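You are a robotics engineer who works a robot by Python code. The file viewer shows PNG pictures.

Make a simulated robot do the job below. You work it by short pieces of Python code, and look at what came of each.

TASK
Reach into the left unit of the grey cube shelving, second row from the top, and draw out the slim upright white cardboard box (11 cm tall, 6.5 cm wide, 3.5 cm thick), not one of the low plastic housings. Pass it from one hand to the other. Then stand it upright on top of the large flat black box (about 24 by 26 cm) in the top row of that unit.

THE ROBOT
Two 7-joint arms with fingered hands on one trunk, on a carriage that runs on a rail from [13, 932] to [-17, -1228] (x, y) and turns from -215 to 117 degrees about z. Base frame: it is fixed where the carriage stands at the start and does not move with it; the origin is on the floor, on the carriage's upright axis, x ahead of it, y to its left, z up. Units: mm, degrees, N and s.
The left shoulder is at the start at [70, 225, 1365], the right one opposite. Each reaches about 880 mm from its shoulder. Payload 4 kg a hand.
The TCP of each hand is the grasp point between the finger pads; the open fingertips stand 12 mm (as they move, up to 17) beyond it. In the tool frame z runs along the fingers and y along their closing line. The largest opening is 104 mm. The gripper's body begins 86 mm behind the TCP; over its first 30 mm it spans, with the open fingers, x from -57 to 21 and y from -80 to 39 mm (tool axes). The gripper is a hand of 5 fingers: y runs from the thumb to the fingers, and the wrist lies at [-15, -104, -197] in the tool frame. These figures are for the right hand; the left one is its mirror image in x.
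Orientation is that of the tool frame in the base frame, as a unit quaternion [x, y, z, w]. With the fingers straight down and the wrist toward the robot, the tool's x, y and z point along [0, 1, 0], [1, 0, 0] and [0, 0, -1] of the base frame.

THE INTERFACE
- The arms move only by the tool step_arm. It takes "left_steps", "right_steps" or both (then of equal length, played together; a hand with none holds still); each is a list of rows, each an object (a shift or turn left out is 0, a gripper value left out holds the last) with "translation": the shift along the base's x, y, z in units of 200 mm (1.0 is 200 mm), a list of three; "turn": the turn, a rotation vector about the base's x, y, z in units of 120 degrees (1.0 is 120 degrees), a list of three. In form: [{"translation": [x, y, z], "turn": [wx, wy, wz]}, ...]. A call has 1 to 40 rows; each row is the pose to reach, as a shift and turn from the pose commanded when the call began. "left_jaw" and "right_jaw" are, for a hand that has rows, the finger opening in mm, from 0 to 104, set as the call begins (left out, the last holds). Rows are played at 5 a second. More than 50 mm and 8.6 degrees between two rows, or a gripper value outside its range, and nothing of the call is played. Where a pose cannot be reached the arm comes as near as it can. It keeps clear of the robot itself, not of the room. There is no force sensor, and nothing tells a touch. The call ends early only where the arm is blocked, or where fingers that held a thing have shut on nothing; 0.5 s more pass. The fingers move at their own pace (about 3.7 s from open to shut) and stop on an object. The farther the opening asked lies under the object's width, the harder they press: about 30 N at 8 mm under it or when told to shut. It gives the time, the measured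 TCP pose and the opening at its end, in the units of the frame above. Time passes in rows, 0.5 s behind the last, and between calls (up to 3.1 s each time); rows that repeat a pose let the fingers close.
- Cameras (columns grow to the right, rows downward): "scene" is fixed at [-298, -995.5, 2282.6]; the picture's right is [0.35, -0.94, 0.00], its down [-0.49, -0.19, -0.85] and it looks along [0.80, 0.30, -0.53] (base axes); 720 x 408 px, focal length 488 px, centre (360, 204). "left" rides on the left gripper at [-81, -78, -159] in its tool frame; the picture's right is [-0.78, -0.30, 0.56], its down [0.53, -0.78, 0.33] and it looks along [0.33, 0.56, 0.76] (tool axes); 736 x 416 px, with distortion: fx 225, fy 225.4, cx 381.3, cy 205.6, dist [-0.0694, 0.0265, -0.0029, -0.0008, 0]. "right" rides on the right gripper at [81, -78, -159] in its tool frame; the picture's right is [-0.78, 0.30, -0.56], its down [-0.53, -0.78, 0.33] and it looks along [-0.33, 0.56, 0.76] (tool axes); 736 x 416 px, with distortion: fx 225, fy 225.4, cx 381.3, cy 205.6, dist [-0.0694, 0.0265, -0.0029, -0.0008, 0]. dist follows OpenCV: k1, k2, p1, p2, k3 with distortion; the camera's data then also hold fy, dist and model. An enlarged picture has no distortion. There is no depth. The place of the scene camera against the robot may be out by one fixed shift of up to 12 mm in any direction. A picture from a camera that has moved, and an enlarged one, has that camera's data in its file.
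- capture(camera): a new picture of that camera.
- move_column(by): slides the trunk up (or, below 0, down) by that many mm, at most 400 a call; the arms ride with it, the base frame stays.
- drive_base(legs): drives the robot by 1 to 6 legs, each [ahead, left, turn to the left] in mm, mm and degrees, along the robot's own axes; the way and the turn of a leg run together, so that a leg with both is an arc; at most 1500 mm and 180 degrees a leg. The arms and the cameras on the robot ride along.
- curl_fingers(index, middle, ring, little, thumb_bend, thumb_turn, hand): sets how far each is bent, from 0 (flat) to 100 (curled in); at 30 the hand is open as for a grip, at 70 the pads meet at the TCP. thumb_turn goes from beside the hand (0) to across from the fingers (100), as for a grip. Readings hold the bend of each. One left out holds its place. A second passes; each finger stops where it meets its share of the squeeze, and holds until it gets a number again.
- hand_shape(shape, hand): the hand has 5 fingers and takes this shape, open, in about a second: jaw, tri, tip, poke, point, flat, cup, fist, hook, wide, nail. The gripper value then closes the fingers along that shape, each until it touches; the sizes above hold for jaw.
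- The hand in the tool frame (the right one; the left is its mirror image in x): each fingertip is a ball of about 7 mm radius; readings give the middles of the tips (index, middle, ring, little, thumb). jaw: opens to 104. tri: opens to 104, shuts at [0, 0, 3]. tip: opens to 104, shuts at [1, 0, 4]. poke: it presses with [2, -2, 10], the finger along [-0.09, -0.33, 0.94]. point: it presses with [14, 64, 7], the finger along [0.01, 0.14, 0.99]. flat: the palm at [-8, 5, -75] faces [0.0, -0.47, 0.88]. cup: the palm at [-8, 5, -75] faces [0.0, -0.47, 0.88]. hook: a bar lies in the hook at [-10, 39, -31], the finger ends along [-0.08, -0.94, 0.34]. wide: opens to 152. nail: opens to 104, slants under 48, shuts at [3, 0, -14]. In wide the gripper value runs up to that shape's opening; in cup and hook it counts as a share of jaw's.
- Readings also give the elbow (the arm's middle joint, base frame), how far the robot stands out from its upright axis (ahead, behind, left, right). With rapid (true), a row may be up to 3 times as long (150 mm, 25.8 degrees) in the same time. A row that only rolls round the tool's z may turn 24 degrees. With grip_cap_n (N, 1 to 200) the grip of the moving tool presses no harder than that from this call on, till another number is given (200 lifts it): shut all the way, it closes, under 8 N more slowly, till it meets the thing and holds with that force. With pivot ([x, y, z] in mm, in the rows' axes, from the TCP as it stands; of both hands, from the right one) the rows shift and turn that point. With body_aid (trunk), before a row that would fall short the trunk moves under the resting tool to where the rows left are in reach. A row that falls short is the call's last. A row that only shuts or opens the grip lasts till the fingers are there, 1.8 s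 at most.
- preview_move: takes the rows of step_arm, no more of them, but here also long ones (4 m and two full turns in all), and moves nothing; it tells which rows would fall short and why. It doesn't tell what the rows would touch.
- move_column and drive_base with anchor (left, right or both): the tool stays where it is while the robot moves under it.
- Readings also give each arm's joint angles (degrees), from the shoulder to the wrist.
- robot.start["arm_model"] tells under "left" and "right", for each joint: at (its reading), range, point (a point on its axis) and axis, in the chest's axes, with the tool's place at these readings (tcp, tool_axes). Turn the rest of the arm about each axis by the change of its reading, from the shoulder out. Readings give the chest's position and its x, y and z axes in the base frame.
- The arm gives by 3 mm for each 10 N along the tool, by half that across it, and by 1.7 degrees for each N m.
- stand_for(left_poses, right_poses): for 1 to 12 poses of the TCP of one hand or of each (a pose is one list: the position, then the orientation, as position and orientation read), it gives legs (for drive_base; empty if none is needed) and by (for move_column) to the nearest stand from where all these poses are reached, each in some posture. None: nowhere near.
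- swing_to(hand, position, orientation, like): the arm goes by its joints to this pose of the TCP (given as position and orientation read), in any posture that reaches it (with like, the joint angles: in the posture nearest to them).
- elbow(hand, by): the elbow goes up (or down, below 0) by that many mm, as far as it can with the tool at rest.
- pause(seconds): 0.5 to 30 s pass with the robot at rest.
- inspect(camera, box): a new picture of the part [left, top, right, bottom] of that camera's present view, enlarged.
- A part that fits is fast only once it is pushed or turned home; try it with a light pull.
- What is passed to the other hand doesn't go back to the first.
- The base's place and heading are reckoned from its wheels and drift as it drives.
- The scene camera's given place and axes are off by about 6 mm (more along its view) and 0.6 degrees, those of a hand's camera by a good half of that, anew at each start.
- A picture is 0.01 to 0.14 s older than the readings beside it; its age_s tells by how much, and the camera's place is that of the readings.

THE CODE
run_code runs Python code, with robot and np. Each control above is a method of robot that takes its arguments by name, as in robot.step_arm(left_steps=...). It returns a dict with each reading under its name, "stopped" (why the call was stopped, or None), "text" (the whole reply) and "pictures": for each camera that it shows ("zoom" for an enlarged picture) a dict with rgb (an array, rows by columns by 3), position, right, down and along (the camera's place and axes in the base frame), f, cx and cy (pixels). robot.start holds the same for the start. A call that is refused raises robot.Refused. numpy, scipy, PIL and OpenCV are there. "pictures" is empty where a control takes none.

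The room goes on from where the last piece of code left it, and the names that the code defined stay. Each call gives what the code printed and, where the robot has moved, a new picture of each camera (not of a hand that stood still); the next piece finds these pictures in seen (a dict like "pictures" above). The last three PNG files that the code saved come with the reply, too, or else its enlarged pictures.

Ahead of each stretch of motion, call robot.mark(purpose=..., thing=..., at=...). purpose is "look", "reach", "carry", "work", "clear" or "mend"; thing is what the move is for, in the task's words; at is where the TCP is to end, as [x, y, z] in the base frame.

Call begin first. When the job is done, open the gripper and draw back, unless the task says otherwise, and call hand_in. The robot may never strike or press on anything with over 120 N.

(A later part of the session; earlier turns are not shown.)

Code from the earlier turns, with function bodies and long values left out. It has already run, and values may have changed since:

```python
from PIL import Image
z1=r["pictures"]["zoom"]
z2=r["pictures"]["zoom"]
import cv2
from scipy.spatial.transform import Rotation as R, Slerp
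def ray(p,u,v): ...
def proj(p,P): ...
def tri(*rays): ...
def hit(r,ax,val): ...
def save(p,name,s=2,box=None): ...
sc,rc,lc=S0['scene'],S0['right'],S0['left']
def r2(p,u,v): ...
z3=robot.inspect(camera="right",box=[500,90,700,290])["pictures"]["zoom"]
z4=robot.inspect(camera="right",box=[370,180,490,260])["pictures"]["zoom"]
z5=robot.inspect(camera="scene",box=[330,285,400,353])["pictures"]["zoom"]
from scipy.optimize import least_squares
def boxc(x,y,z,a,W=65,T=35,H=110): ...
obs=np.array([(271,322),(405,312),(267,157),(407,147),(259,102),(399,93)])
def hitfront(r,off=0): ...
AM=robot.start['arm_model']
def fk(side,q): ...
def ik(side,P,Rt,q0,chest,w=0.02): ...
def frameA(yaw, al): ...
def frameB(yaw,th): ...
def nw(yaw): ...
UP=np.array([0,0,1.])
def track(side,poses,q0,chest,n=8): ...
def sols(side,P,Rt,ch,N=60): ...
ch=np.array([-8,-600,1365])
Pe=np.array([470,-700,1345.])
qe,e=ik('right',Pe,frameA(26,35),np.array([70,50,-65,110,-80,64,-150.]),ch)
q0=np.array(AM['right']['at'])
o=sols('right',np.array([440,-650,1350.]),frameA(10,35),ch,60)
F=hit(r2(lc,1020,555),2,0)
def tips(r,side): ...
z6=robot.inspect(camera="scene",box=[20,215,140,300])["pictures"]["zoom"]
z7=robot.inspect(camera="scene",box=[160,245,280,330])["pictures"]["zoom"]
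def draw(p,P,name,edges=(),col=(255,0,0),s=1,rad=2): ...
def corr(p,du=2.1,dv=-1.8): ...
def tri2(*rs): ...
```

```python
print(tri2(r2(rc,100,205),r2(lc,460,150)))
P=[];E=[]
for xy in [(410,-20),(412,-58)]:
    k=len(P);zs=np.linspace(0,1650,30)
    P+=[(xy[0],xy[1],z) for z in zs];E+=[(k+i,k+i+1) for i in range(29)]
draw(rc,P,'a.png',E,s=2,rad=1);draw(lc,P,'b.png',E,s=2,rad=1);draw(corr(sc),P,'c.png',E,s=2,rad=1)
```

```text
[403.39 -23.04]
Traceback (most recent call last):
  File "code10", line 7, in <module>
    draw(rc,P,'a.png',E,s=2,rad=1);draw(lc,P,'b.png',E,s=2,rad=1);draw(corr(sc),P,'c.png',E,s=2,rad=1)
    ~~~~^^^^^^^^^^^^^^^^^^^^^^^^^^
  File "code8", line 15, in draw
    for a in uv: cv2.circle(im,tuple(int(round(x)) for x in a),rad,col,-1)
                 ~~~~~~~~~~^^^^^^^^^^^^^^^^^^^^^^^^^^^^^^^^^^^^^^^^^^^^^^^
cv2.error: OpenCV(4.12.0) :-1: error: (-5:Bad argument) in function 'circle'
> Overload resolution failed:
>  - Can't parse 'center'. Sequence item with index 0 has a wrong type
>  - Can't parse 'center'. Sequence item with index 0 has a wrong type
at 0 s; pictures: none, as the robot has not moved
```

```python
def draw(p,P,name,edges=(),col=(255,0,0),s=1,rad=2):
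    im=np.ascontiguousarray(p['rgb']).copy()
    if s!=1: im=cv2.resize(im,None,fx=s,fy=s,interpolation=cv2.INTER_CUBIC)
    uv=np.clip(proj(p,P)*s,-1e4,1e4)
    for a in uv: cv2.circle(im,tuple(int(round(x)) for x in a),rad,col,-1)
    for i,j in edges: cv2.line(im,tuple(int(round(x)) for x in uv[i]),tuple(int(round(x)) for x in uv[j]),col,1)
    Image.fromarray(im).save(name)
robot.mark(purpose="reach",thing="slim upright white cardboard box",at=[635,-644,1311])
r=robot.drive_base(legs=[[-8.3,-600,0]]);print(r['text'])
```

```text
t: 3.9
left_position: [303.6, -622.4, 1525.7]
left_orientation: [0.703, 0.711, 0.0, -0.001]
left_finger_gap: 103.6
left_shape: jaw
left_bend: [30.0, 30.0, 30.0, 30.0, 30.0, 97.0]
left_fingertips: [[-5.7, 58.3, 3.4], [10.9, 59.3, 3.7], [29.1, 59.9, -0.1], [42.9, 57.2, -19.4], [0.1, -58.9, 2.4]]
left_joint angles: [140.2, 14.8, -68.6, 102.0, 108.9, -110.7, 93.3]
left_elbow: [264.8, -308.4, 1625.3]
right_position: [356.7, -975.9, 1497.2]
right_orientation: [0.704, 0.711, 0.0, -0.001]
right_finger_gap: 103.8
right_shape: jaw
right_bend: [30.0, 30.0, 30.0, 30.0, 30.0, 97.0]
right_fingertips: [[6.6, 58.6, 3.2], [-11.3, 59.5, 3.6], [-27.9, 58.9, -0.5], [-43.0, 57.2, -19.0], [-0.2, -58.8, 2.6]]
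right_joint angles: [17.4, 112.8, 32.3, 109.5, -66.1, 92.8, -149.8]
right_elbow: [39.8, -1138.8, 1505.7]
trunk travel left (down, up): [-860.0, 80.0]
robot x, y, heading: [-5.8, -604.6, 0.7]
stands out: [438.0, 228.0, 1758.0, 847.0]
chest position: [-8.4, -605.2, 1364.7]
chest axes: [[1.0, 0.0098, 0.0], [-0.0098, 1.0, 0.0012], [0.0, -0.0012, 1.0]]
at 4 s; pictures: scene, right, left
```

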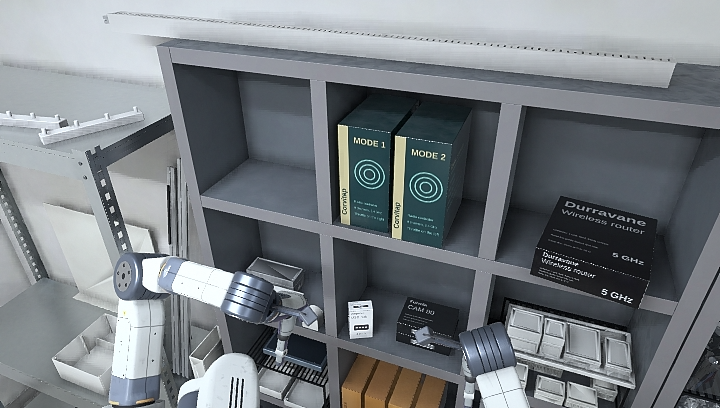

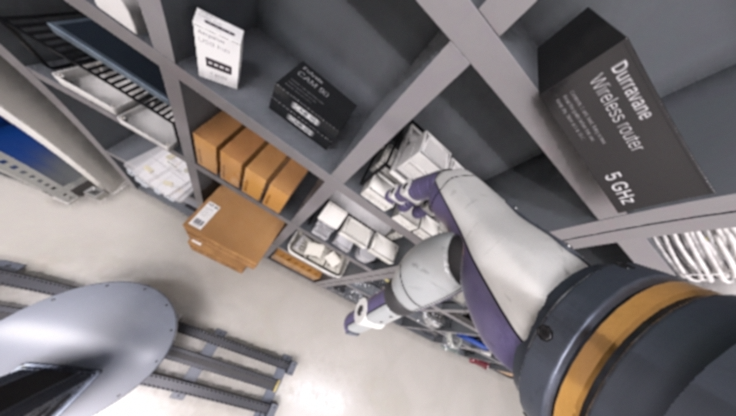

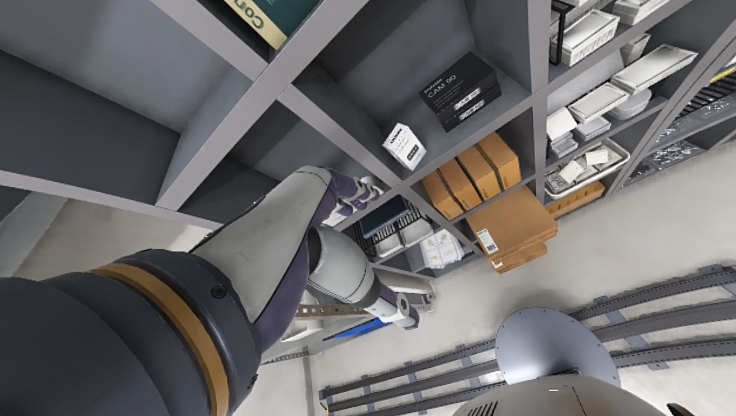

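```python
S1=dict(seen);r1=r
zr=robot.inspect(camera="right",box=[150,0,290,95])["pictures"]["zoom"]
zl=robot.inspect(camera="left",box=[350,110,460,190])["pictures"]["zoom"]
zq=robot.inspect(camera="right",box=[470,0,736,230])["pictures"]["zoom"]
for z in (zr,zl,zq): print({a:b for a,b in z.items() if a!='rgb'})
save(zr,'a.png');save(zl,'b.png');save(zq,'c.png')
```

```text
{'position': array([ 279. , -895.2, 1656. ]), 'right': array([ 0.3 , -0.77,  0.56]), 'down': array([-0.77, -0.54, -0.33]), 'along': array([ 0.56, -0.33, -0.76]), 'f': 934.4, 'cx': 1061.6, 'cy': 882.9, 'age_s': 0.022}
{'position': array([ 226.1, -702.7, 1683.1]), 'right': array([-0.29, -0.78, -0.56]), 'down': array([-0.78,  0.53, -0.33]), 'along': array([ 0.55,  0.34, -0.76]), 'f': 1151.7, 'cx': 243.7, 'cy': 495.7, 'age_s': 0.043}
{'position': array([ 279. , -895.2, 1656. ]), 'right': array([ 0.3 , -0.77,  0.56]), 'down': array([-0.77, -0.54, -0.33]), 'along': array([ 0.56, -0.33, -0.76]), 'f': 391.3, 'cx': -21.7, 'cy': 370.1, 'age_s': 0.022}
at 4 s; pictures: a.png, b.png, c.png
```

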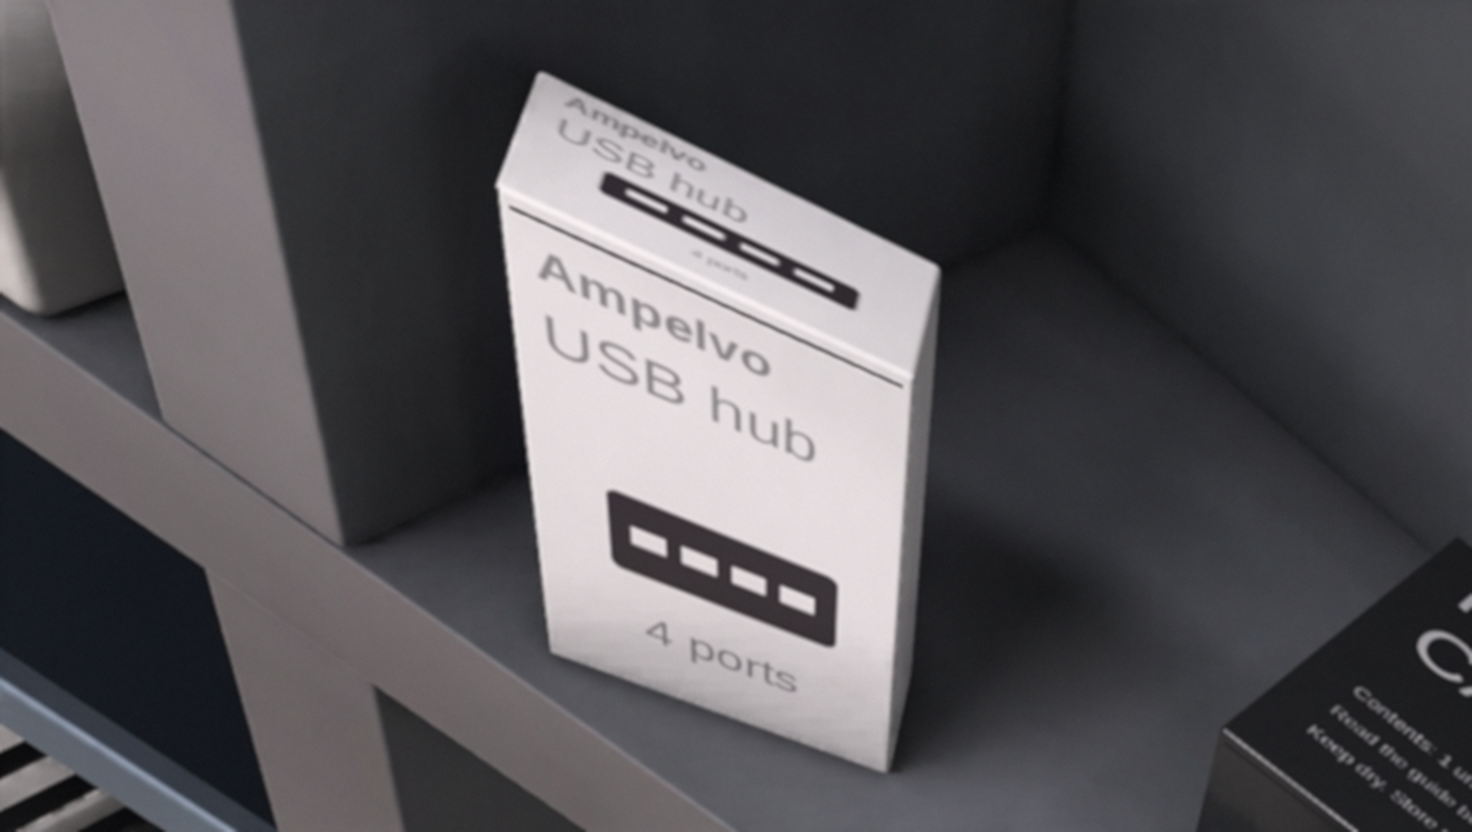

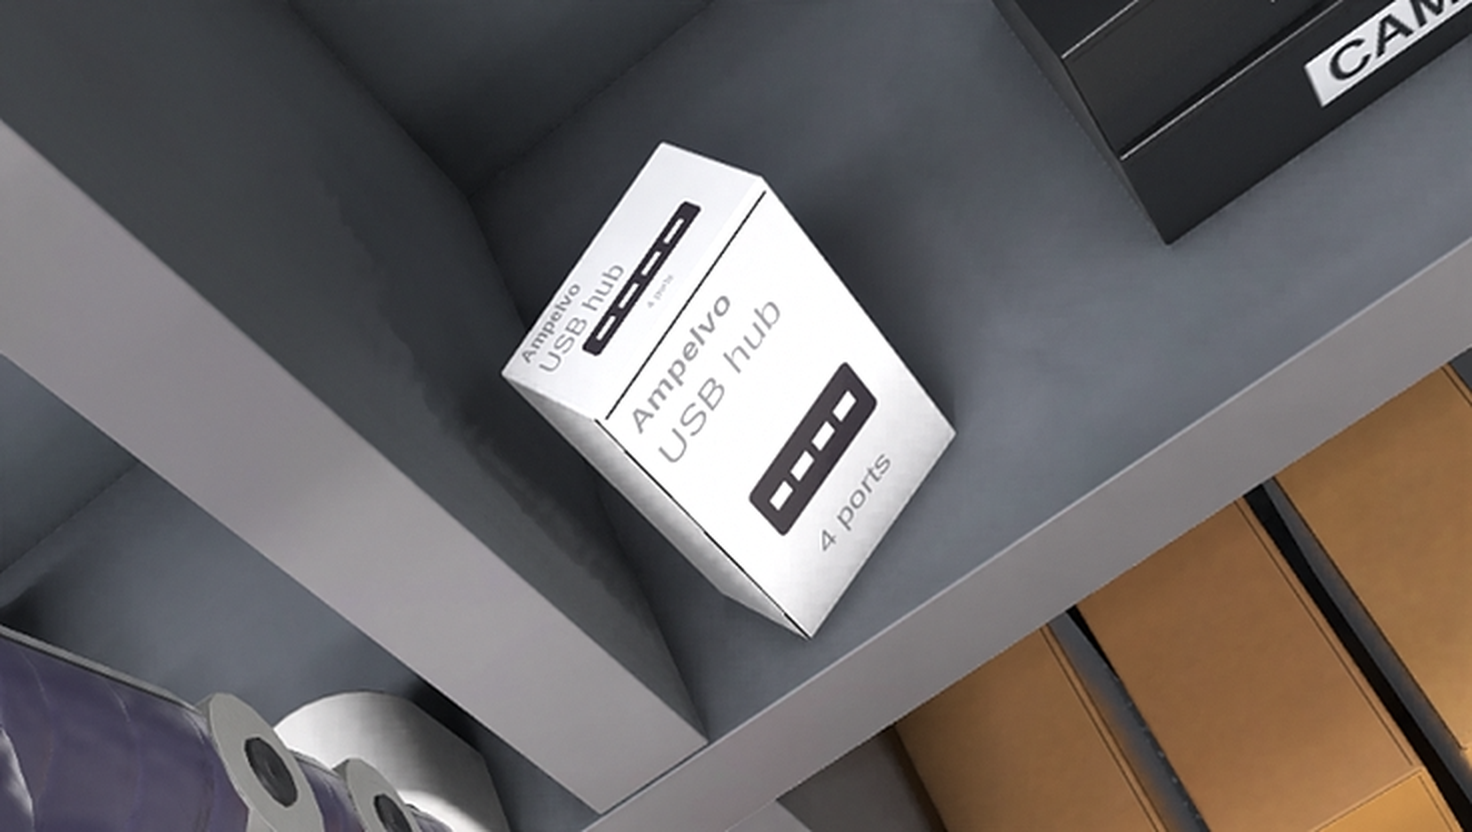

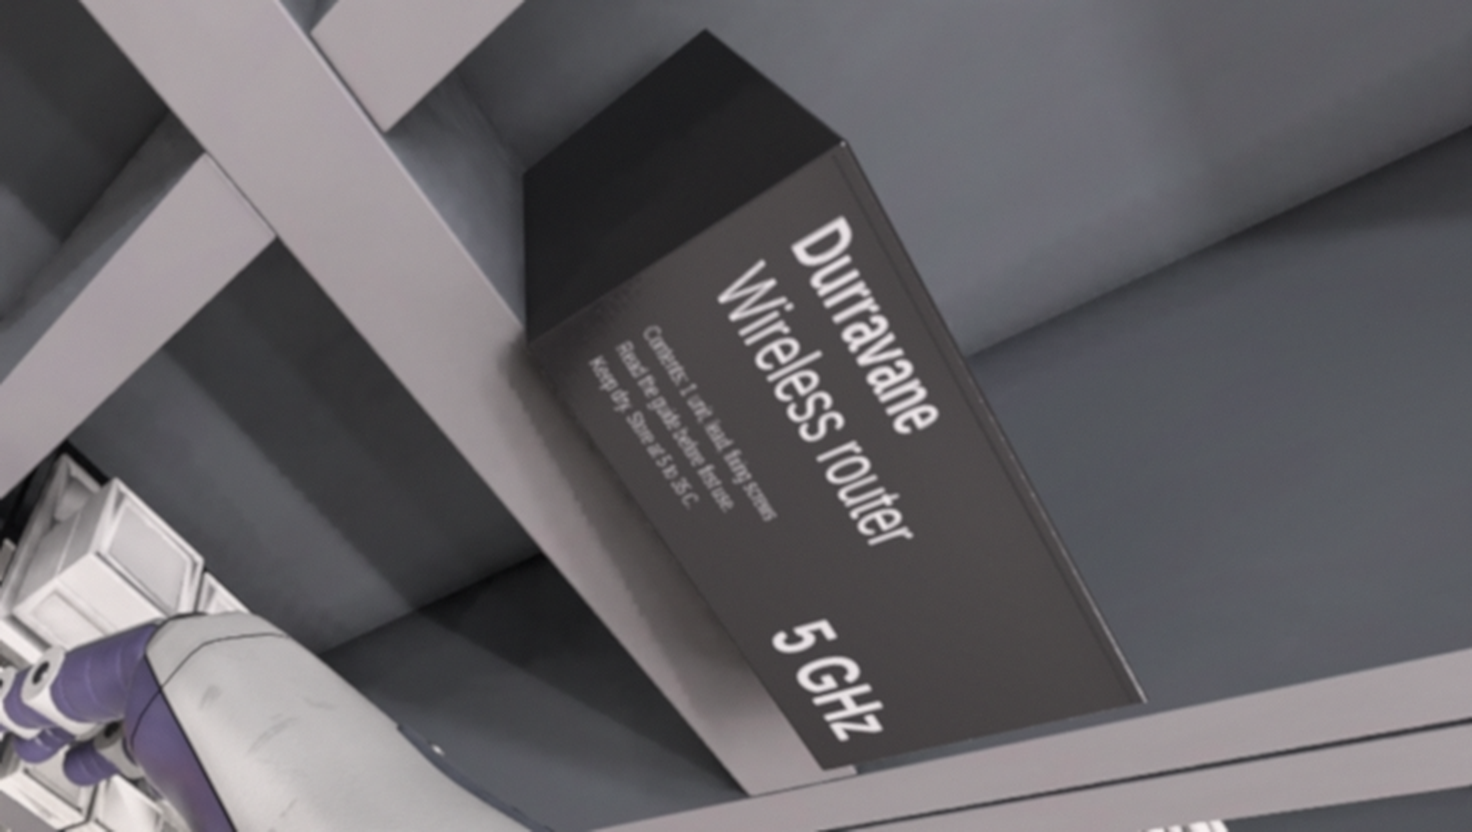

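```python
oR=np.array([(551,651),(891,773),(497,185),(912,373),(540,70),(941,266)])/2
oL=np.array([(810,638),(956,433),(594,419),(764,177),(501,373),(663,141)])/2
for i in range(6): print(tri(ray(zr,*oR[i]),ray(zl,*oL[i])), tri(ray(zr,*oR[i]),ray(zl,*oL[i]),ray(corr(z5),*obs[i]))[0])
s=least_squares(lambda q:np.r_[(proj(zr,boxc(*q)[:6])-oR).ravel(),(proj(zl,boxc(*q)[:6])-oL).ravel()],[650,-650,1212,20,65,35,110]);print(s.x,s.fun)
print('divR',tri(r2(zr,345,546),r2(zl,706,739)))
print('CAM top',tri(r2(zr,1224,729),r2(zl,1062,55)))
c2=corr(z2)
for a,b in [((279,185),(845,141)),((551,266),(1147,700)),((337,62),(706,29)),((264,251),(527,349)),((526,333),(822,768)),((180,218),(386,132)),((140,210),(311,35))]:
    print(tri(ray(c2,*a),r2(zq,*b)))
```

```text
(array([ 613.82, -611.24, 1201.56]), [1.9999353528845667, 1.9999353528848163]) [ 612.8  -613.33 1205.73]
(array([ 645.96, -670.1 , 1198.31]), [2.696287739582816, 2.696287739582694]) [ 646.41 -670.75 1200.32]
(array([ 611.43, -612.36, 1315.18]), [2.214282318897425, 2.214282318897521]) [ 611.97 -613.47 1316.27]
(array([ 640.39, -671.74, 1315.57]), [2.935021680800614, 2.93502168080083]) [ 642.3  -671.9  1315.16]
(array([ 642.44, -597.17, 1315.74]), [2.360819711473968, 2.360819711474448]) [ 644.26 -597.21 1315.82]
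(array([ 672.76, -656.26, 1314.77]), [2.954659379685549, 2.9546593796856837]) [ 675.6  -656.08 1313.86]
[ 642.72 -633.76 1203.08   26.25   66.34   34.85  112.  ] [-3.4   3.44 -5.35  3.38 -2.04  3.87 -2.3   5.65 -2.07  5.13 -3.67  4.98
 -2.06 -2.95 -1.94 -4.86 -4.86 -4.33 -5.6  -5.71 -4.66 -3.82 -5.22 -5.3 ]
divR (array([ 604.28, -574.31, 1202.84]), [1.549593436886401, 1.5495934368865159])
CAM top (array([ 656.69, -739.85, 1273.47]), [2.748015558080334, 2.7480155580803296])
(array([  571.5 , -1048.28,  1681.49]), [1.8404692903492585, 1.8404692903492954])
(array([  536.23, -1251.2 ,  1681.92]), [1.7631341467659971, 1.7631341467657045])
(array([  802.92, -1088.38,  1681.93]), [1.5725276971970534, 1.5725276971969122])
(array([  569.97, -1048.41,  1610.05]), [1.8523561841292742, 1.8523561841295533])
(array([  538.65, -1253.15,  1610.15]), [1.6507852040861235, 1.6507852040860853])
(array([ 592.43, -972.6 , 1609.96]), [1.0170528919356001, 1.0170528919355932])
(array([ 592.04, -936.73, 1609.52]), [1.260574287790569, 1.2605742877905182])
at 4 s; pictures: none, as the robot has not moved
```

```python
robot.mark(purpose="reach",thing="slim upright white cardboard box",at=[642,-640,1298])
r=robot.hand_shape(shape="tri",hand="right");print(r['right_bend'],r['right_fingertips'])
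Pe=np.array([470,-720,1335.])
ch=np.array(r['chest position'])
qe,e=ik('right',Pe,frameA(26,35),np.array([85,55,-60,112,-78,66,-135.]),ch);print(qe,e)
r=robot.swing_to(hand="right",position=Pe.tolist(),orientation=R.from_matrix(frameA(26,35)).as_quat().tolist(),like=qe.tolist());print(r['text'])
```

```text
[31.0, 30.0, 93.0, 93.0, 30.0, 97.0] [[8.9, 57.4, 2.6], [-8.8, 59.0, 3.8], [-24.9, -5.6, -53.6], [-36.8, -9.8, -57.9], [-0.2, -58.8, 2.6]]
[  83.55   58.3   -59.31  113.84  -76.71   65.56 -137.74] 0.0006964193294959413
t: 8.2
left_position: [304.4, -619.4, 1524.5]
left_orientation: [0.703, 0.711, 0.0, 0.0]
left_finger_gap: 103.6
left_shape: jaw
left_bend: [30.0, 30.0, 30.0, 30.0, 30.0, 97.0]
left_fingertips: [[-5.7, 58.3, 3.4], [10.9, 59.3, 3.7], [29.1, 59.9, -0.1], [42.9, 57.2, -19.4], [0.1, -58.9, 2.4]]
left_joint angles: [140.2, 14.7, -68.5, 101.8, 108.9, -110.9, 93.2]
left_elbow: [262.7, -309.4, 1623.5]
right_position: [469.3, -720.2, 1334.4]
right_orientation: [0.507, 0.807, 0.16, -0.255]
right_finger_gap: 101.9
right_shape: tri
right_bend: [31.0, 30.0, 95.0, 96.0, 30.0, 97.0]
right_fingertips: [[8.9, 57.4, 2.6], [-8.8, 59.0, 3.8], [-24.8, -7.4, -55.0], [-36.7, -8.7, -61.3], [-0.4, -60.2, 1.7]]
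right_joint angles: [85.2, 59.8, -61.0, 114.5, -75.9, 64.7, -137.4]
right_elbow: [254.2, -1115.1, 1360.3]
trunk travel left (down, up): [-860.0, 80.0]
robot x, y, heading: [-5.8, -604.7, 0.7]
stands out: [562.0, 228.0, 1758.0, 847.0]
chest position: [-7.4, -603.4, 1364.5]
chest axes: [[1.0, 0.0099, 0.0001], [-0.0099, 1.0, 0.0001], [-0.0001, -0.0001, 1.0]]
at 8 s; pictures: scene, right
```

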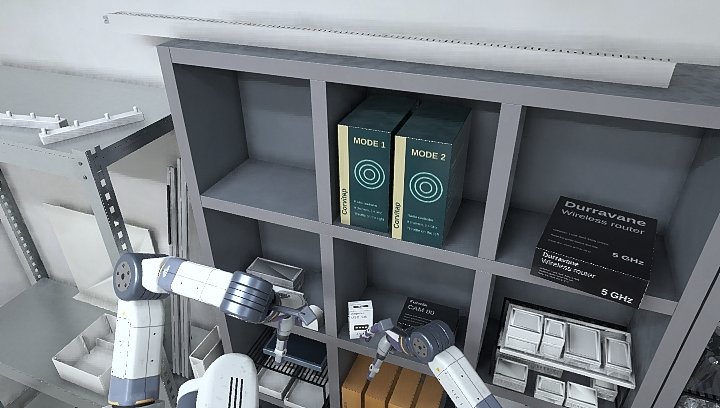

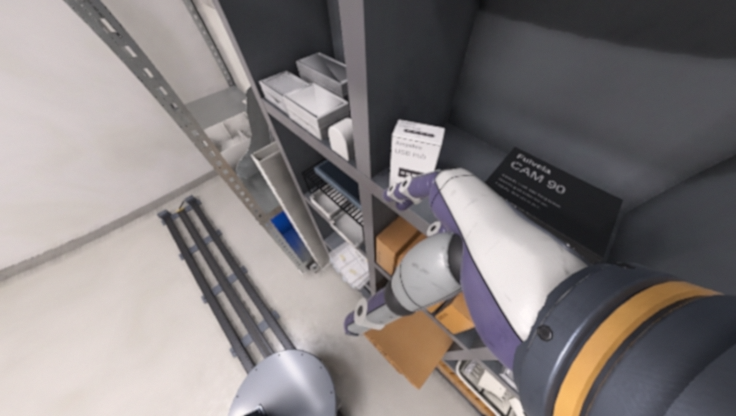

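```python
r2s=r;S2=dict(seen)
zr2=robot.inspect(camera="right",box=[330,105,530,220])["pictures"]["zoom"]
zs2=robot.inspect(camera="scene",box=[330,290,480,390])["pictures"]["zoom"]
zl2=robot.inspect(camera="left",box=[350,40,620,220])["pictures"]["zoom"]
save(zr2,'a.png');draw(corr(zs2),tips(r,'right'),'b.png',s=2);draw(zl2,tips(r,'right'),'c.png',s=2)
print(proj(zr2,tips(r,'right'))*2)
```

```text
[[ 423.33  638.68]
 [ 514.19  700.4 ]
 [ 839.94 1102.59]
 [ 971.56 1160.78]
 [ 174.13 1547.82]]
at 8 s; pictures: a.png, b.png, c.png
```

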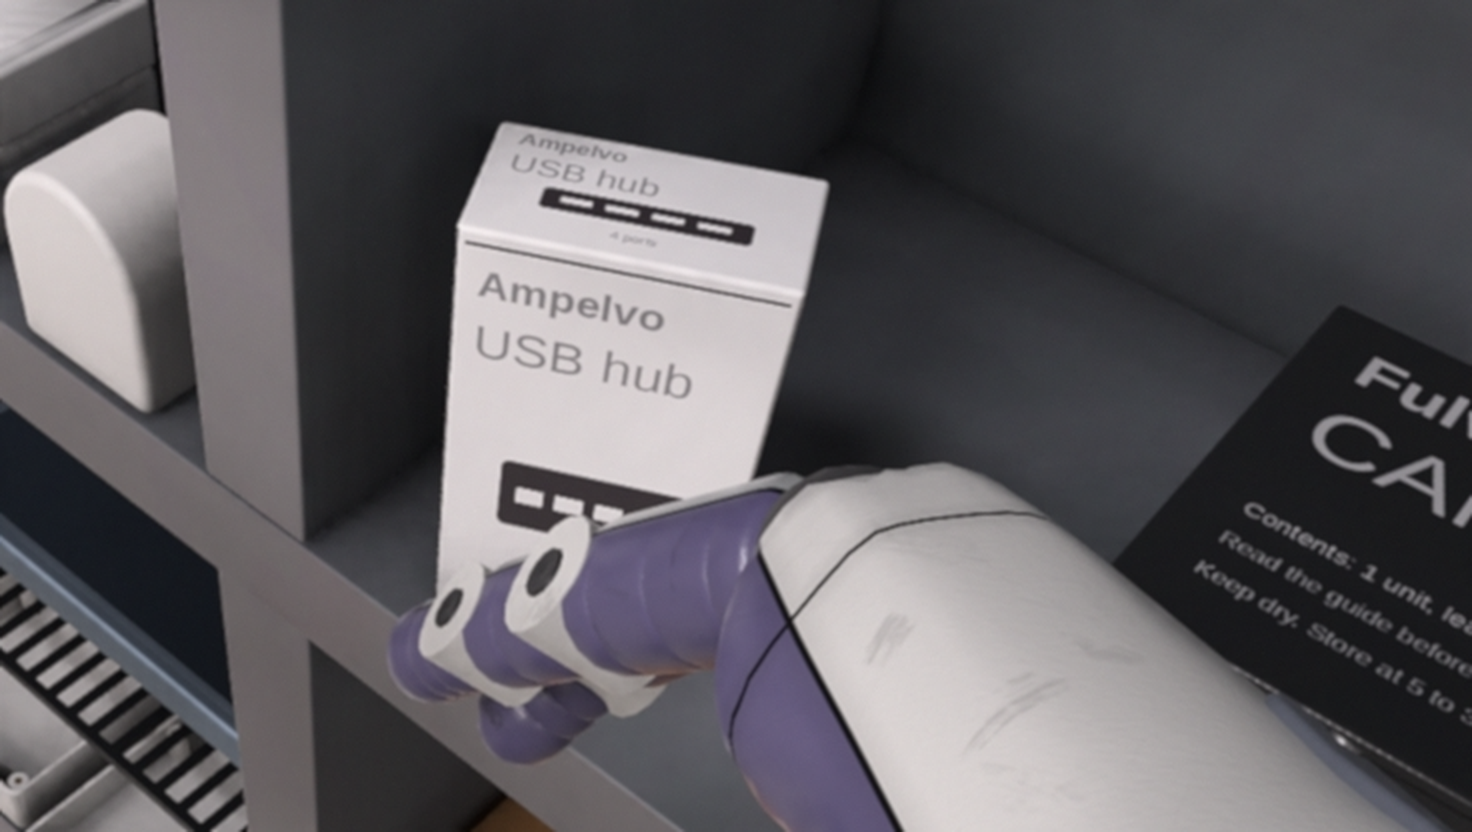

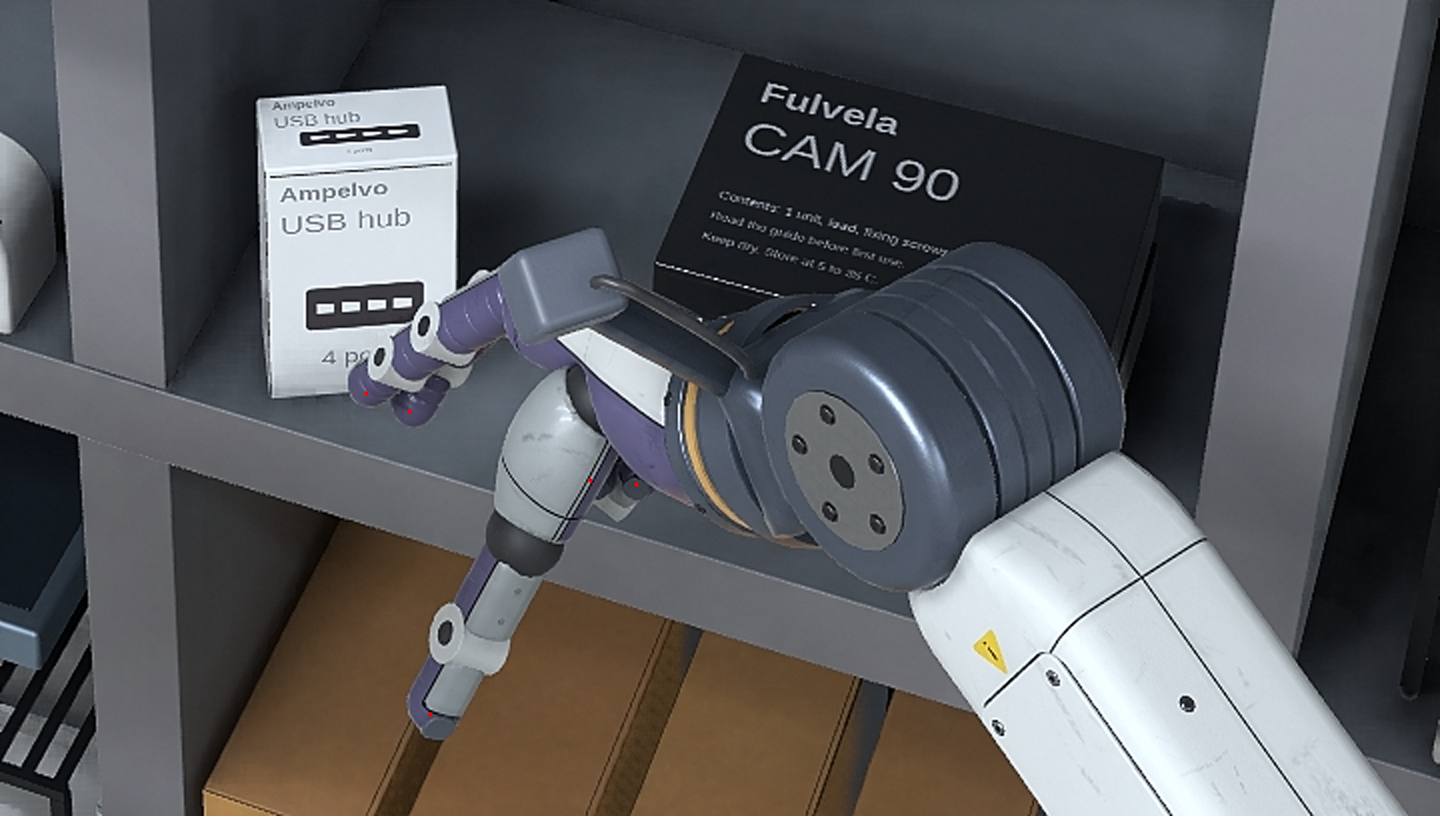

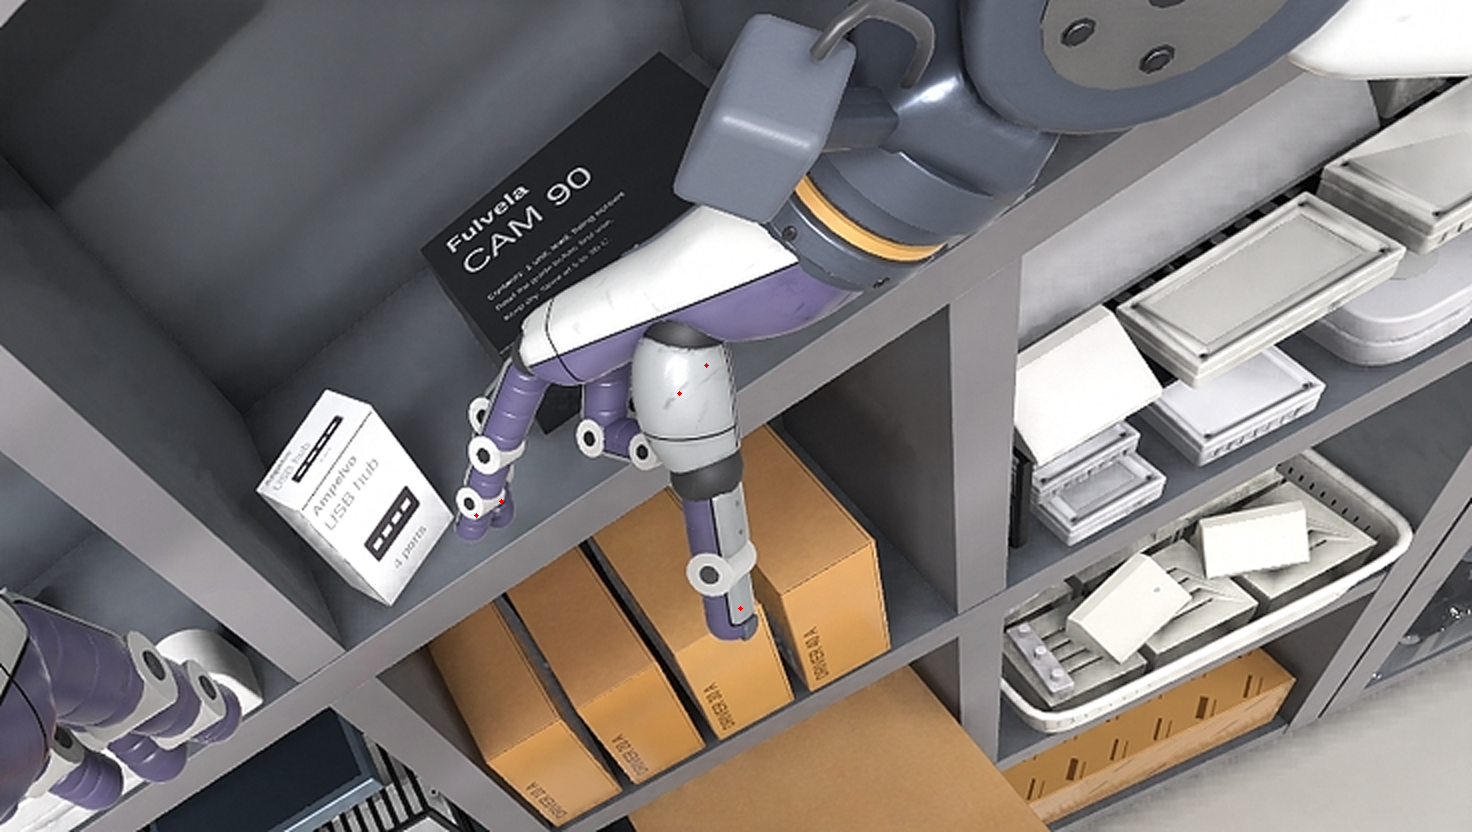

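```python
def adj(p,c):
    q=dict(p);M=np.c_[p['right'],p['down'],p['along']]
    q['position']=np.array(p['position'])+M@c[3:6]
    M=M@R.from_rotvec(np.radians(c[:3])).as_matrix()
    q['right'],q['down'],q['along']=M.T;return q
tR2=tips(r2s,'right');tL2=tips(r2s,'left');tL0=tips(robot.start,'left');tR0=tips(robot.start,'right')
known=[('right',zr2,tR2[[0,1]],np.array([(428,660),(522,722)])/2,1),
('scene',zs2,tR2[[0,1,4]],np.array([(367,388),(412,406),(428,718)])/2,1),
('left',zl2,tR2[[0,1,4]],np.array([(471,527),(497,514),(732,621)])/2,1),
('left',zl2,tL2[[0,1,2]],np.array([(215,716),(160,757),(100,783)])/2,1),
('scene',z6,tL0[[0,1,2,4]],np.array([(428,198),(402,195),(374,180),(223,340)]),0),
('scene',z7,tR0[[0,1,2,3]],np.array([(452,180),(432,200),(405,198),(375,192)]),0)]
bobs=[('right',zr,range(6),oR,1),('left',zl,range(6),oL,1),('scene',z5,range(6),obs,1),
('right',zr2,[2,3,4,5],np.array([(458,224),(803,290),(502,122),(829,180)])/2,1),('right',z4,[0],np.array([(311,269)]),0)]
pobs={'divR':[('right',zr,(172.5,273),1),('left',zl,(353,369.5),1),('scene',z5,(192,317),1),('right',z4,(257,250),0),('right',zr2,(152.5,271),1)],
'divL':[('right',zr,(82,210),1),('left',zl,(302,407.5),1),('scene',z5,(125,297),1),('right',z4,(207,214),0),('right',zr2,(103.5,235),1)],
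'CAMfl':[('right',zr,(612,364.5),1),('left',zl,(531,27.5),1),('scene',z1,(437,237),1)],
'CAMbl':[('right',zr,(729,269),1),('right',zr2,(670,152.5),1),('scene',z1,(486,121),1),('left',zl2,(330,26),1)],
'div2L':[('left',zl2,(479,307),1),('scene',sc,(460,374.5),1)],
'B':[('scene',sc,(319,221.5),1),('right',z3,(326,106),0)]}
for nme,a,b in [('rfl',(279,185),(845,141)),('rfr',(551,266),(1147,700)),('rbl',(337,62),(706,29)),('rfl0',(264,251),(527,349)),('rfr0',(526,333),(822,768)),('d2R',(180,218),(386,132)),('d2L',(140,210),(311,35))]:
    pobs[nme]=[('scene',z2,a,1),('right',zq,(b[0]/2,b[1]/2),1)]
names=list(pobs)
def angres(p,P,uv,sig=0.6):
    P=np.atleast_2d(P);d=np.linalg.norm(P-p['position'],axis=1)[:,None]
    return ((proj(p,P)-uv)/p['f']*d/sig).ravel()
def unpack(x): return {'scene':x[:6],'right':x[6:12],'left':x[12:18]},x[18:21],x[21:28],x[28:].reshape(-1,3)
def res(x):
    C,dr,b,Ps=unpack(x);o=[C['scene']/[.5,.5,.5,7,7,10],C['right']/[.3,.3,.3,3,3,4],C['left']/[.3,.3,.3,3,3,4],dr/[4,5,1],(b[4:]-[65,35,110])/.5]
    for c,p,P,uv,e in known: o.append(angres(adj(p,C[c]),P+(0 if e else dr),uv,1.2))
    def cam(c,p,e):
        q=adj(p,C[c]);
        if not e:q['position']=q['position']+dr
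        return q
    for c,p,ix,uv,e in bobs: o.append(angres(cam(c,p,e),boxc(*b)[list(ix)],uv,1.0))
    for nme,P in zip(names,Ps):
        for c,p,uv,e in pobs[nme]: o.append(angres(cam(c,p,e),P,np.array(uv),1.0))
    return np.concatenate(o)
x0=np.r_[np.zeros(21),640,-636,1210,26,65,35,110,np.concatenate([tri(*[ray(p,*uv) for c,p,uv,e in pobs[k]])[0] for k in names])]
s=least_squares(res,x0);C,dr,bx,Ps=unpack(s.x)
print(C,dr,bx,np.sqrt(np.mean(s.fun**2)),np.abs(s.fun).max())
for k,P in zip(names,Ps):print(k,P)
print(np.sqrt(np.diag(np.linalg.inv(s.jac.T@s.jac)))[21:25])
```

```text
{'scene': array([ -3.16,  -2.56,   2.42,  54.31, -30.61,  92.07]), 'right': array([ -2.86,  -0.27,   0.29,  -6.47,  -8.6 , -27.35]), 'left': array([ 0.4 ,  4.67, -9.44, -9.12, -0.15, 52.96])} [ 15.74 -18.82  -2.58] [ 605.75 -643.61 1234.22   27.5    62.38   33.17  106.71] 9.900571439570236 53.92184196822194
divR [ 563.1  -593.62 1242.28]
divL [ 562.95 -560.38 1241.91]
CAMfl [ 631.89 -735.51 1291.  ]
CAMbl [ 559.95 -782.67 1436.21]
div2L [ 540.11 -886.67 1171.16]
B [ 586.12 -564.43 1614.74]
rfl [  530.15 -1026.43  1689.1 ]
rfr [  489.19 -1202.97  1692.25]
rbl [  716.59 -1059.01  1681.59]
rfl0 [  526.5  -1026.51  1623.86]
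rfr0 [  488.37 -1203.49  1628.44]
d2R [ 547.69 -958.22 1623.16]
d2L [ 547.75 -925.89 1622.81]
[1.1  0.67 1.19 0.37]
at 8 s; pictures: none, as the robot has not moved
```

```python
pobs['CAMbl'][3]=('left',zl2,(210,124),1)
x0=np.r_[np.zeros(21),640,-636,1210,26,65,35,110,np.concatenate([tri(*[ray(p,*uv) for c,p,uv,e in pobs[k]])[0] for k in names])]
s=least_squares(res,x0,loss='soft_l1');C,dr,bx,Ps=unpack(s.x)
print(C,dr,bx,np.sqrt(np.mean(s.fun**2)),np.abs(s.fun).max())
for k,P in zip(names,Ps):print(k,P)
print(np.sqrt(np.diag(np.linalg.inv(s.jac.T@s.jac)))[21:25])
```

```text
{'scene': array([-0.27, -0.31,  0.11,  0.5 ,  0.84,  3.91]), 'right': array([-0.14, -0.22, -0.18, -0.09, -2.97, -1.23]), 'left': array([ 0.05,  0.1 , -0.25, -1.52, -2.69, -9.42])} [-0.55  1.4  -0.34] [ 631.95 -639.22 1219.02   26.49   64.72   34.53  108.85] 15.659865680533152 202.5754153753143
divR [ 593.09 -581.89 1219.37]
divL [ 593.03 -546.63 1219.38]
CAMfl [ 641.96 -743.03 1291.57]
CAMbl [ 750.1  -742.58 1291.94]
div2L [ 324.85 -769.17 1455.78]
B [ 593.51 -546.36 1610.27]
rfl [  569.55 -1045.05  1680.71]
rfr [  535.81 -1246.9   1680.99]
rbl [  799.87 -1084.59  1680.25]
rfl0 [  567.91 -1045.18  1609.96]
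rfr0 [  538.1  -1249.04  1609.65]
d2R [ 588.9  -969.7  1610.54]
d2L [ 587.86 -934.31 1610.28]
[1.81 0.99 2.1  0.42]
at 8 s; pictures: none, as the robot has not moved
```

```python
del pobs['div2L'];names=list(pobs)
x0=np.r_[np.zeros(21),640,-636,1210,26,65,35,110,np.concatenate([tri(*[ray(p,*uv) for c,p,uv,e in pobs[k]])[0] for k in names])]
s=least_squares(res,x0);C,dr,bx,Ps=unpack(s.x)
print(C,dr,bx,np.sqrt(np.mean(s.fun**2)),np.abs(s.fun).max())
for k,P in zip(names,Ps):print(k,P)
from scipy.interpolate import CubicSpline,PchipInterpolator
def pose(r,side): return np.array(r[side+'_position']),R.from_quat(r[side+'_orientation']).as_matrix()
def rows(start,poses):
    p0,R0=start
    return [{"translation":((P-p0)/200).tolist(),"turn":(np.degrees(R.from_matrix(Rt@R0.T).as_rotvec())/120).tolist()} for P,Rt in poses]
def path(way,N,ease=True):
    P=np.array([a for a,b in way]);Rs=R.from_matrix([b for a,b in way])
    d=np.maximum(np.linalg.norm(np.diff(P,axis=0),axis=1),5*np.degrees((Rs[1:]*Rs[:-1].inv()).magnitude()))
    t=np.r_[0,np.cumsum(d)];t/=t[-1]
    u=np.linspace(0,1,N+1)[1:]
    if ease:u=0.25*u+0.75*(u*u*(3-2*u))
    u=np.clip(u,0,1);f=PchipInterpolator(t,P);sl=Slerp(t,Rs)
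    return [(f(x),sl(x).as_matrix()) for x in u]
yaw=bx[3];n,w=nw(yaw);RA=frameA(yaw,35)
G=bx[:3]+5*w+92*UP
Ppre=G+46*w+26*UP
print(G,Ppre)
cmdR=(Pe,frameA(26,35))
pp=path([cmdR,(np.array([590,-716,1340.]),RA),(Ppre,RA)],9)
pg=path([(Ppre,RA),(G,RA)],5)
print(robot.preview_move(right_steps=rows(cmdR,pp+pg))['text'])
q=np.array(r['right_joint angles']);ch=np.array(r['chest position'])
for P,Rt in pp+pg:
    q,e=ik('right',P,Rt,q,ch);pts=fk('right',q)[2]+ch
    it=P+Rt@[9,45,3]-bx[:3]
    print(P.round(0),q.round(0),'wrist',pts[5].round(0),'el',pts[3].round(0),'index n,w,up',np.round([it@n,it@w,it[2]]))
```

```text
{'scene': array([-0.34, -1.14,  0.27, 19.82,  3.65, 19.7 ]), 'right': array([-0.08, -0.48, -0.24,  0.24, -2.96, -0.13]), 'left': array([ 0.06,  0.17, -0.18, -1.96, -2.38, -7.54])} [-0.33 -4.86 -0.51] [ 628.94 -639.44 1220.96   26.42   64.3    34.26  108.68] 3.841127427500607 33.48430302625013
divR [ 589.85 -582.67 1222.62]
divL [ 589.59 -547.83 1222.84]
CAMfl [ 639.15 -742.29 1293.07]
CAMbl [ 744.7  -741.65 1294.43]
B [ 592.58 -550.35 1608.29]
rfl [  566.95 -1043.14  1678.69]
rfr [  533.4  -1240.86  1678.41]
rbl [  790.56 -1079.83  1677.55]
rfl0 [  565.38 -1042.98  1608.85]
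rfr0 [  535.47 -1242.38  1608.41]
d2R [ 585.92 -968.56 1609.59]
d2L [ 584.79 -933.67 1609.47]
[ 631.16 -643.91 1312.96] [ 651.63 -685.11 1338.96]
every row is in reach
right fingertips at the last pose, as now bent (base frame): [[679.0, -610.0, 1316.0], [686.0, -622.0, 1305.0], [647.0, -694.0, 1344.0], [653.0, -706.0, 1342.0], [577.0, -670.0, 1311.0]]
[ 481. -720. 1336.] [  85.   58.  -61.  112.  -76.   65. -139.] wrist [ 442. -878. 1489.] el [  259. -1107.  1358.] index n,w,up [-124.   -3.  118.]
[ 500. -720. 1337.] [  85.   56.  -62.  108.  -76.   66. -141.] wrist [ 461. -878. 1490.] el [  270. -1099.  1358.] index n,w,up [-106.    6.  119.]
[ 524. -719. 1338.] [  86.   53.  -62.  102.  -76.   67. -144.] wrist [ 486. -878. 1491.] el [  283. -1088.  1358.] index n,w,up [-84.  16. 120.]
[ 552. -718. 1339.] [  86.   49.  -63.   96.  -76.   67. -148.] wrist [ 514. -877. 1492.] el [  299. -1074.  1359.] index n,w,up [-59.  27. 121.]
[ 579. -717. 1340.] [  87.   45.  -63.   89.  -76.   68. -151.] wrist [ 542. -875. 1493.] el [  314. -1058.  1360.] index n,w,up [-34.  38. 122.]
[ 605. -713. 1340.] [  88.   42.  -63.   82.  -76.   69. -154.] wrist [ 568. -872. 1493.] el [  329. -1041.  1362.] index n,w,up [ -9.  46. 122.]
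[ 627. -702. 1340.] [  88.   38.  -64.   77.  -76.   69. -157.] wrist [ 589. -861. 1493.] el [  343. -1022.  1365.] index n,w,up [ 15.  46. 121.]
[ 643. -691. 1339.] [  89.   34.  -64.   72.  -77.   69. -158.] wrist [ 605. -850. 1492.] el [  354. -1005.  1368.] index n,w,up [ 34.  44. 121.]
[ 652. -685. 1339.] [  89.   32.  -65.   69.  -77.   69. -159.] wrist [ 614. -844. 1492.] el [ 359. -996. 1370.] index n,w,up [ 45.  42. 121.]
[ 649. -680. 1336.] [  89.   32.  -65.   70.  -77.   69. -158.] wrist [ 611. -839. 1489.] el [ 359. -996. 1368.] index n,w,up [ 45.  36. 117.]
[ 644. -670. 1329.] [  88.   32.  -65.   72.  -78.   67. -157.] wrist [ 606. -829. 1483.] el [ 359. -996. 1365.] index n,w,up [ 45.  25. 111.]
[ 639. -659. 1322.] [  88.   32.  -66.   74.  -79.   66. -155.] wrist [ 601. -818. 1475.] el [ 360. -995. 1361.] index n,w,up [ 45.  13. 104.]
[ 634. -649. 1316.] [  87.   32.  -66.   76.  -80.   65. -153.] wrist [ 596. -808. 1469.] el [ 360. -994. 1358.] index n,w,up [45.  2. 98.]
[ 631. -644. 1313.] [  87.   32.  -67.   77.  -81.   64. -152.] wrist [ 593. -803. 1466.] el [ 360. -994. 1357.] index n,w,up [45. -4. 95.]
at 8 s; pictures: scene
```

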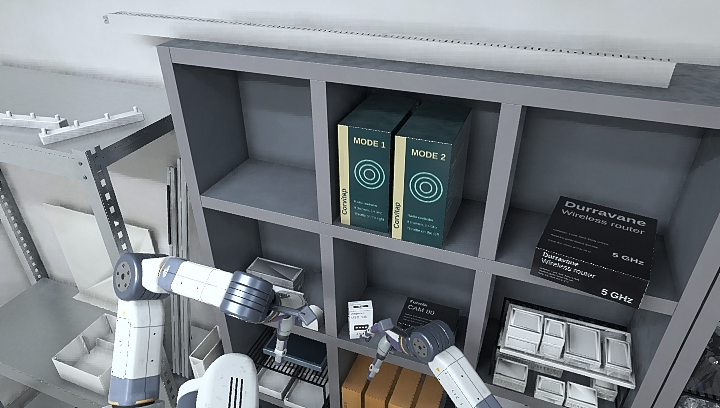

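```python
for c,p,P,uv,e in known: print(c,angres(adj(p,C[c]),P+(0 if e else dr),uv,1).round(1))
for c,p,ix,uv,e in bobs: print('box',c,angres(adj(p,C[c]),boxc(*bx)[list(ix)],uv,1).round(1))
for nme,P in zip(names,Ps): print(nme,[angres(adj(p,C[c]),P,np.array(uv),1).round(1) for c,p,uv,e in pobs[nme]])
def armpts(side,q,ch,Rc=np.eye(3)):
    _,_,pts,ax=fk(side,q);pts=pts@Rc.T+ch;ax=ax@Rc.T
    return pts,ax
zs3=robot.inspect(camera="scene",box=[370,310,530,408])["pictures"]["zoom"]
zl3=robot.inspect(camera="left",box=[450,0,736,160])["pictures"]["zoom"]
def fbox(side,rr):
    pts,ax=armpts(side,np.array(rr[side+'_joint angles']),np.array(rr['chest position']),np.array(rr['chest axes']).T)
    W=pts[5];a5,a6=ax[4],ax[5];b=np.cross(a5,a6);print(W,a5,a6,b)
    return [W+k*a6 for k in (-80,-60,-40,-20,0,20)]+[W-k*a5 for k in (50,100,150,200)]
draw(corr(zs3),fbox('right',r),'a.png',s=2,rad=4);draw(zl3,fbox('right',r),'b.png',s=2,rad=4);draw(corr(z7),fbox('right',robot.start),'c.png',s=2,rad=4)
```

```text
right [ 1.  -0.3  0.5 -0.4]
scene [ 0.4  0.   0.2  0.1  0.5 -1.2]
left [ 1.2 -0.2  0.9 -0.7  0.1 -0.3]
left [-0.1  0.5  0.2 -0.8 -1.5  0.9]
scene [-1.6  1.6  0.5 -1.1  0.8 -0.4 -0.7 -0.5]
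scene [-40.2   5.6 -13.1  -0.7  14.6   1.6  39.   -5.2]
box right [ 0.3  1.  -0.5  1.  -0.1 -0.6  0.7  0.8  0.2 -0.7  0.1 -0.4]
box left [ 0.5  0.3  0.3 -0.3  0.  -0.2 -0.6 -0.3 -0.2 -0.1 -0.7 -0.3]
box scene [-0.3  1.4  1.   1.1 -1.3 -0.9 -0.1 -1.1  0.1 -0.1 -0.1 -0.6]
box right [-0.4  0.   0.1  0.6 -0.  -0.6  0.1 -0.1]
box right [1.6 3. ]
divR [array([ 0.1, -0. ]), array([0.7, 0.3]), array([ 0.2, -0.4]), array([3.2, 2.6]), array([-0.5, -0.2])]
divL [array([0.3, 0.1]), array([-0.6, -0.2]), array([-0.2, -0.3]), array([3. , 3.5]), array([-0.4,  0.1])]
CAMfl [array([-0.4, -0.1]), array([-0.3, -0. ]), array([0.7, 0.2])]
CAMbl [array([-0.7, -0.8]), array([0.7, 0.2]), array([1.3, 0. ]), array([0.1, 1.1])]
B [array([-0. , -0.2]), array([2.4, 5. ])]
rfl [array([-0., -0.]), array([0., 0.])]
rfr [array([0.1, 0.3]), array([ 0. , -0.2])]
rbl [array([0.4, 0.4]), array([-0.1, -0.3])]
rfl0 [array([0.2, 0.3]), array([-0. , -0.2])]
rfr0 [array([0.1, 0.4]), array([ 0.1, -0.3])]
d2R [array([-0.6, -0.6]), array([0.2, 0.6])]
d2L [array([-0.4, -0.3]), array([0.2, 0.3])]
[ 431.98 -878.48 1489.2 ] [0.51 0.76 0.4 ] [-0.85  0.52  0.09] [-0.14 -0.39  0.91]
[ 431.98 -878.48 1489.2 ] [0.51 0.76 0.4 ] [-0.85  0.52  0.09] [-0.14 -0.39  0.91]
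[ 255.81 -390.77 1695.67] [0.66 0.5  0.56] [-0.4   0.86 -0.3 ] [-0.63 -0.02  0.77]
at 8 s; pictures: a.png, b.png, c.png
```

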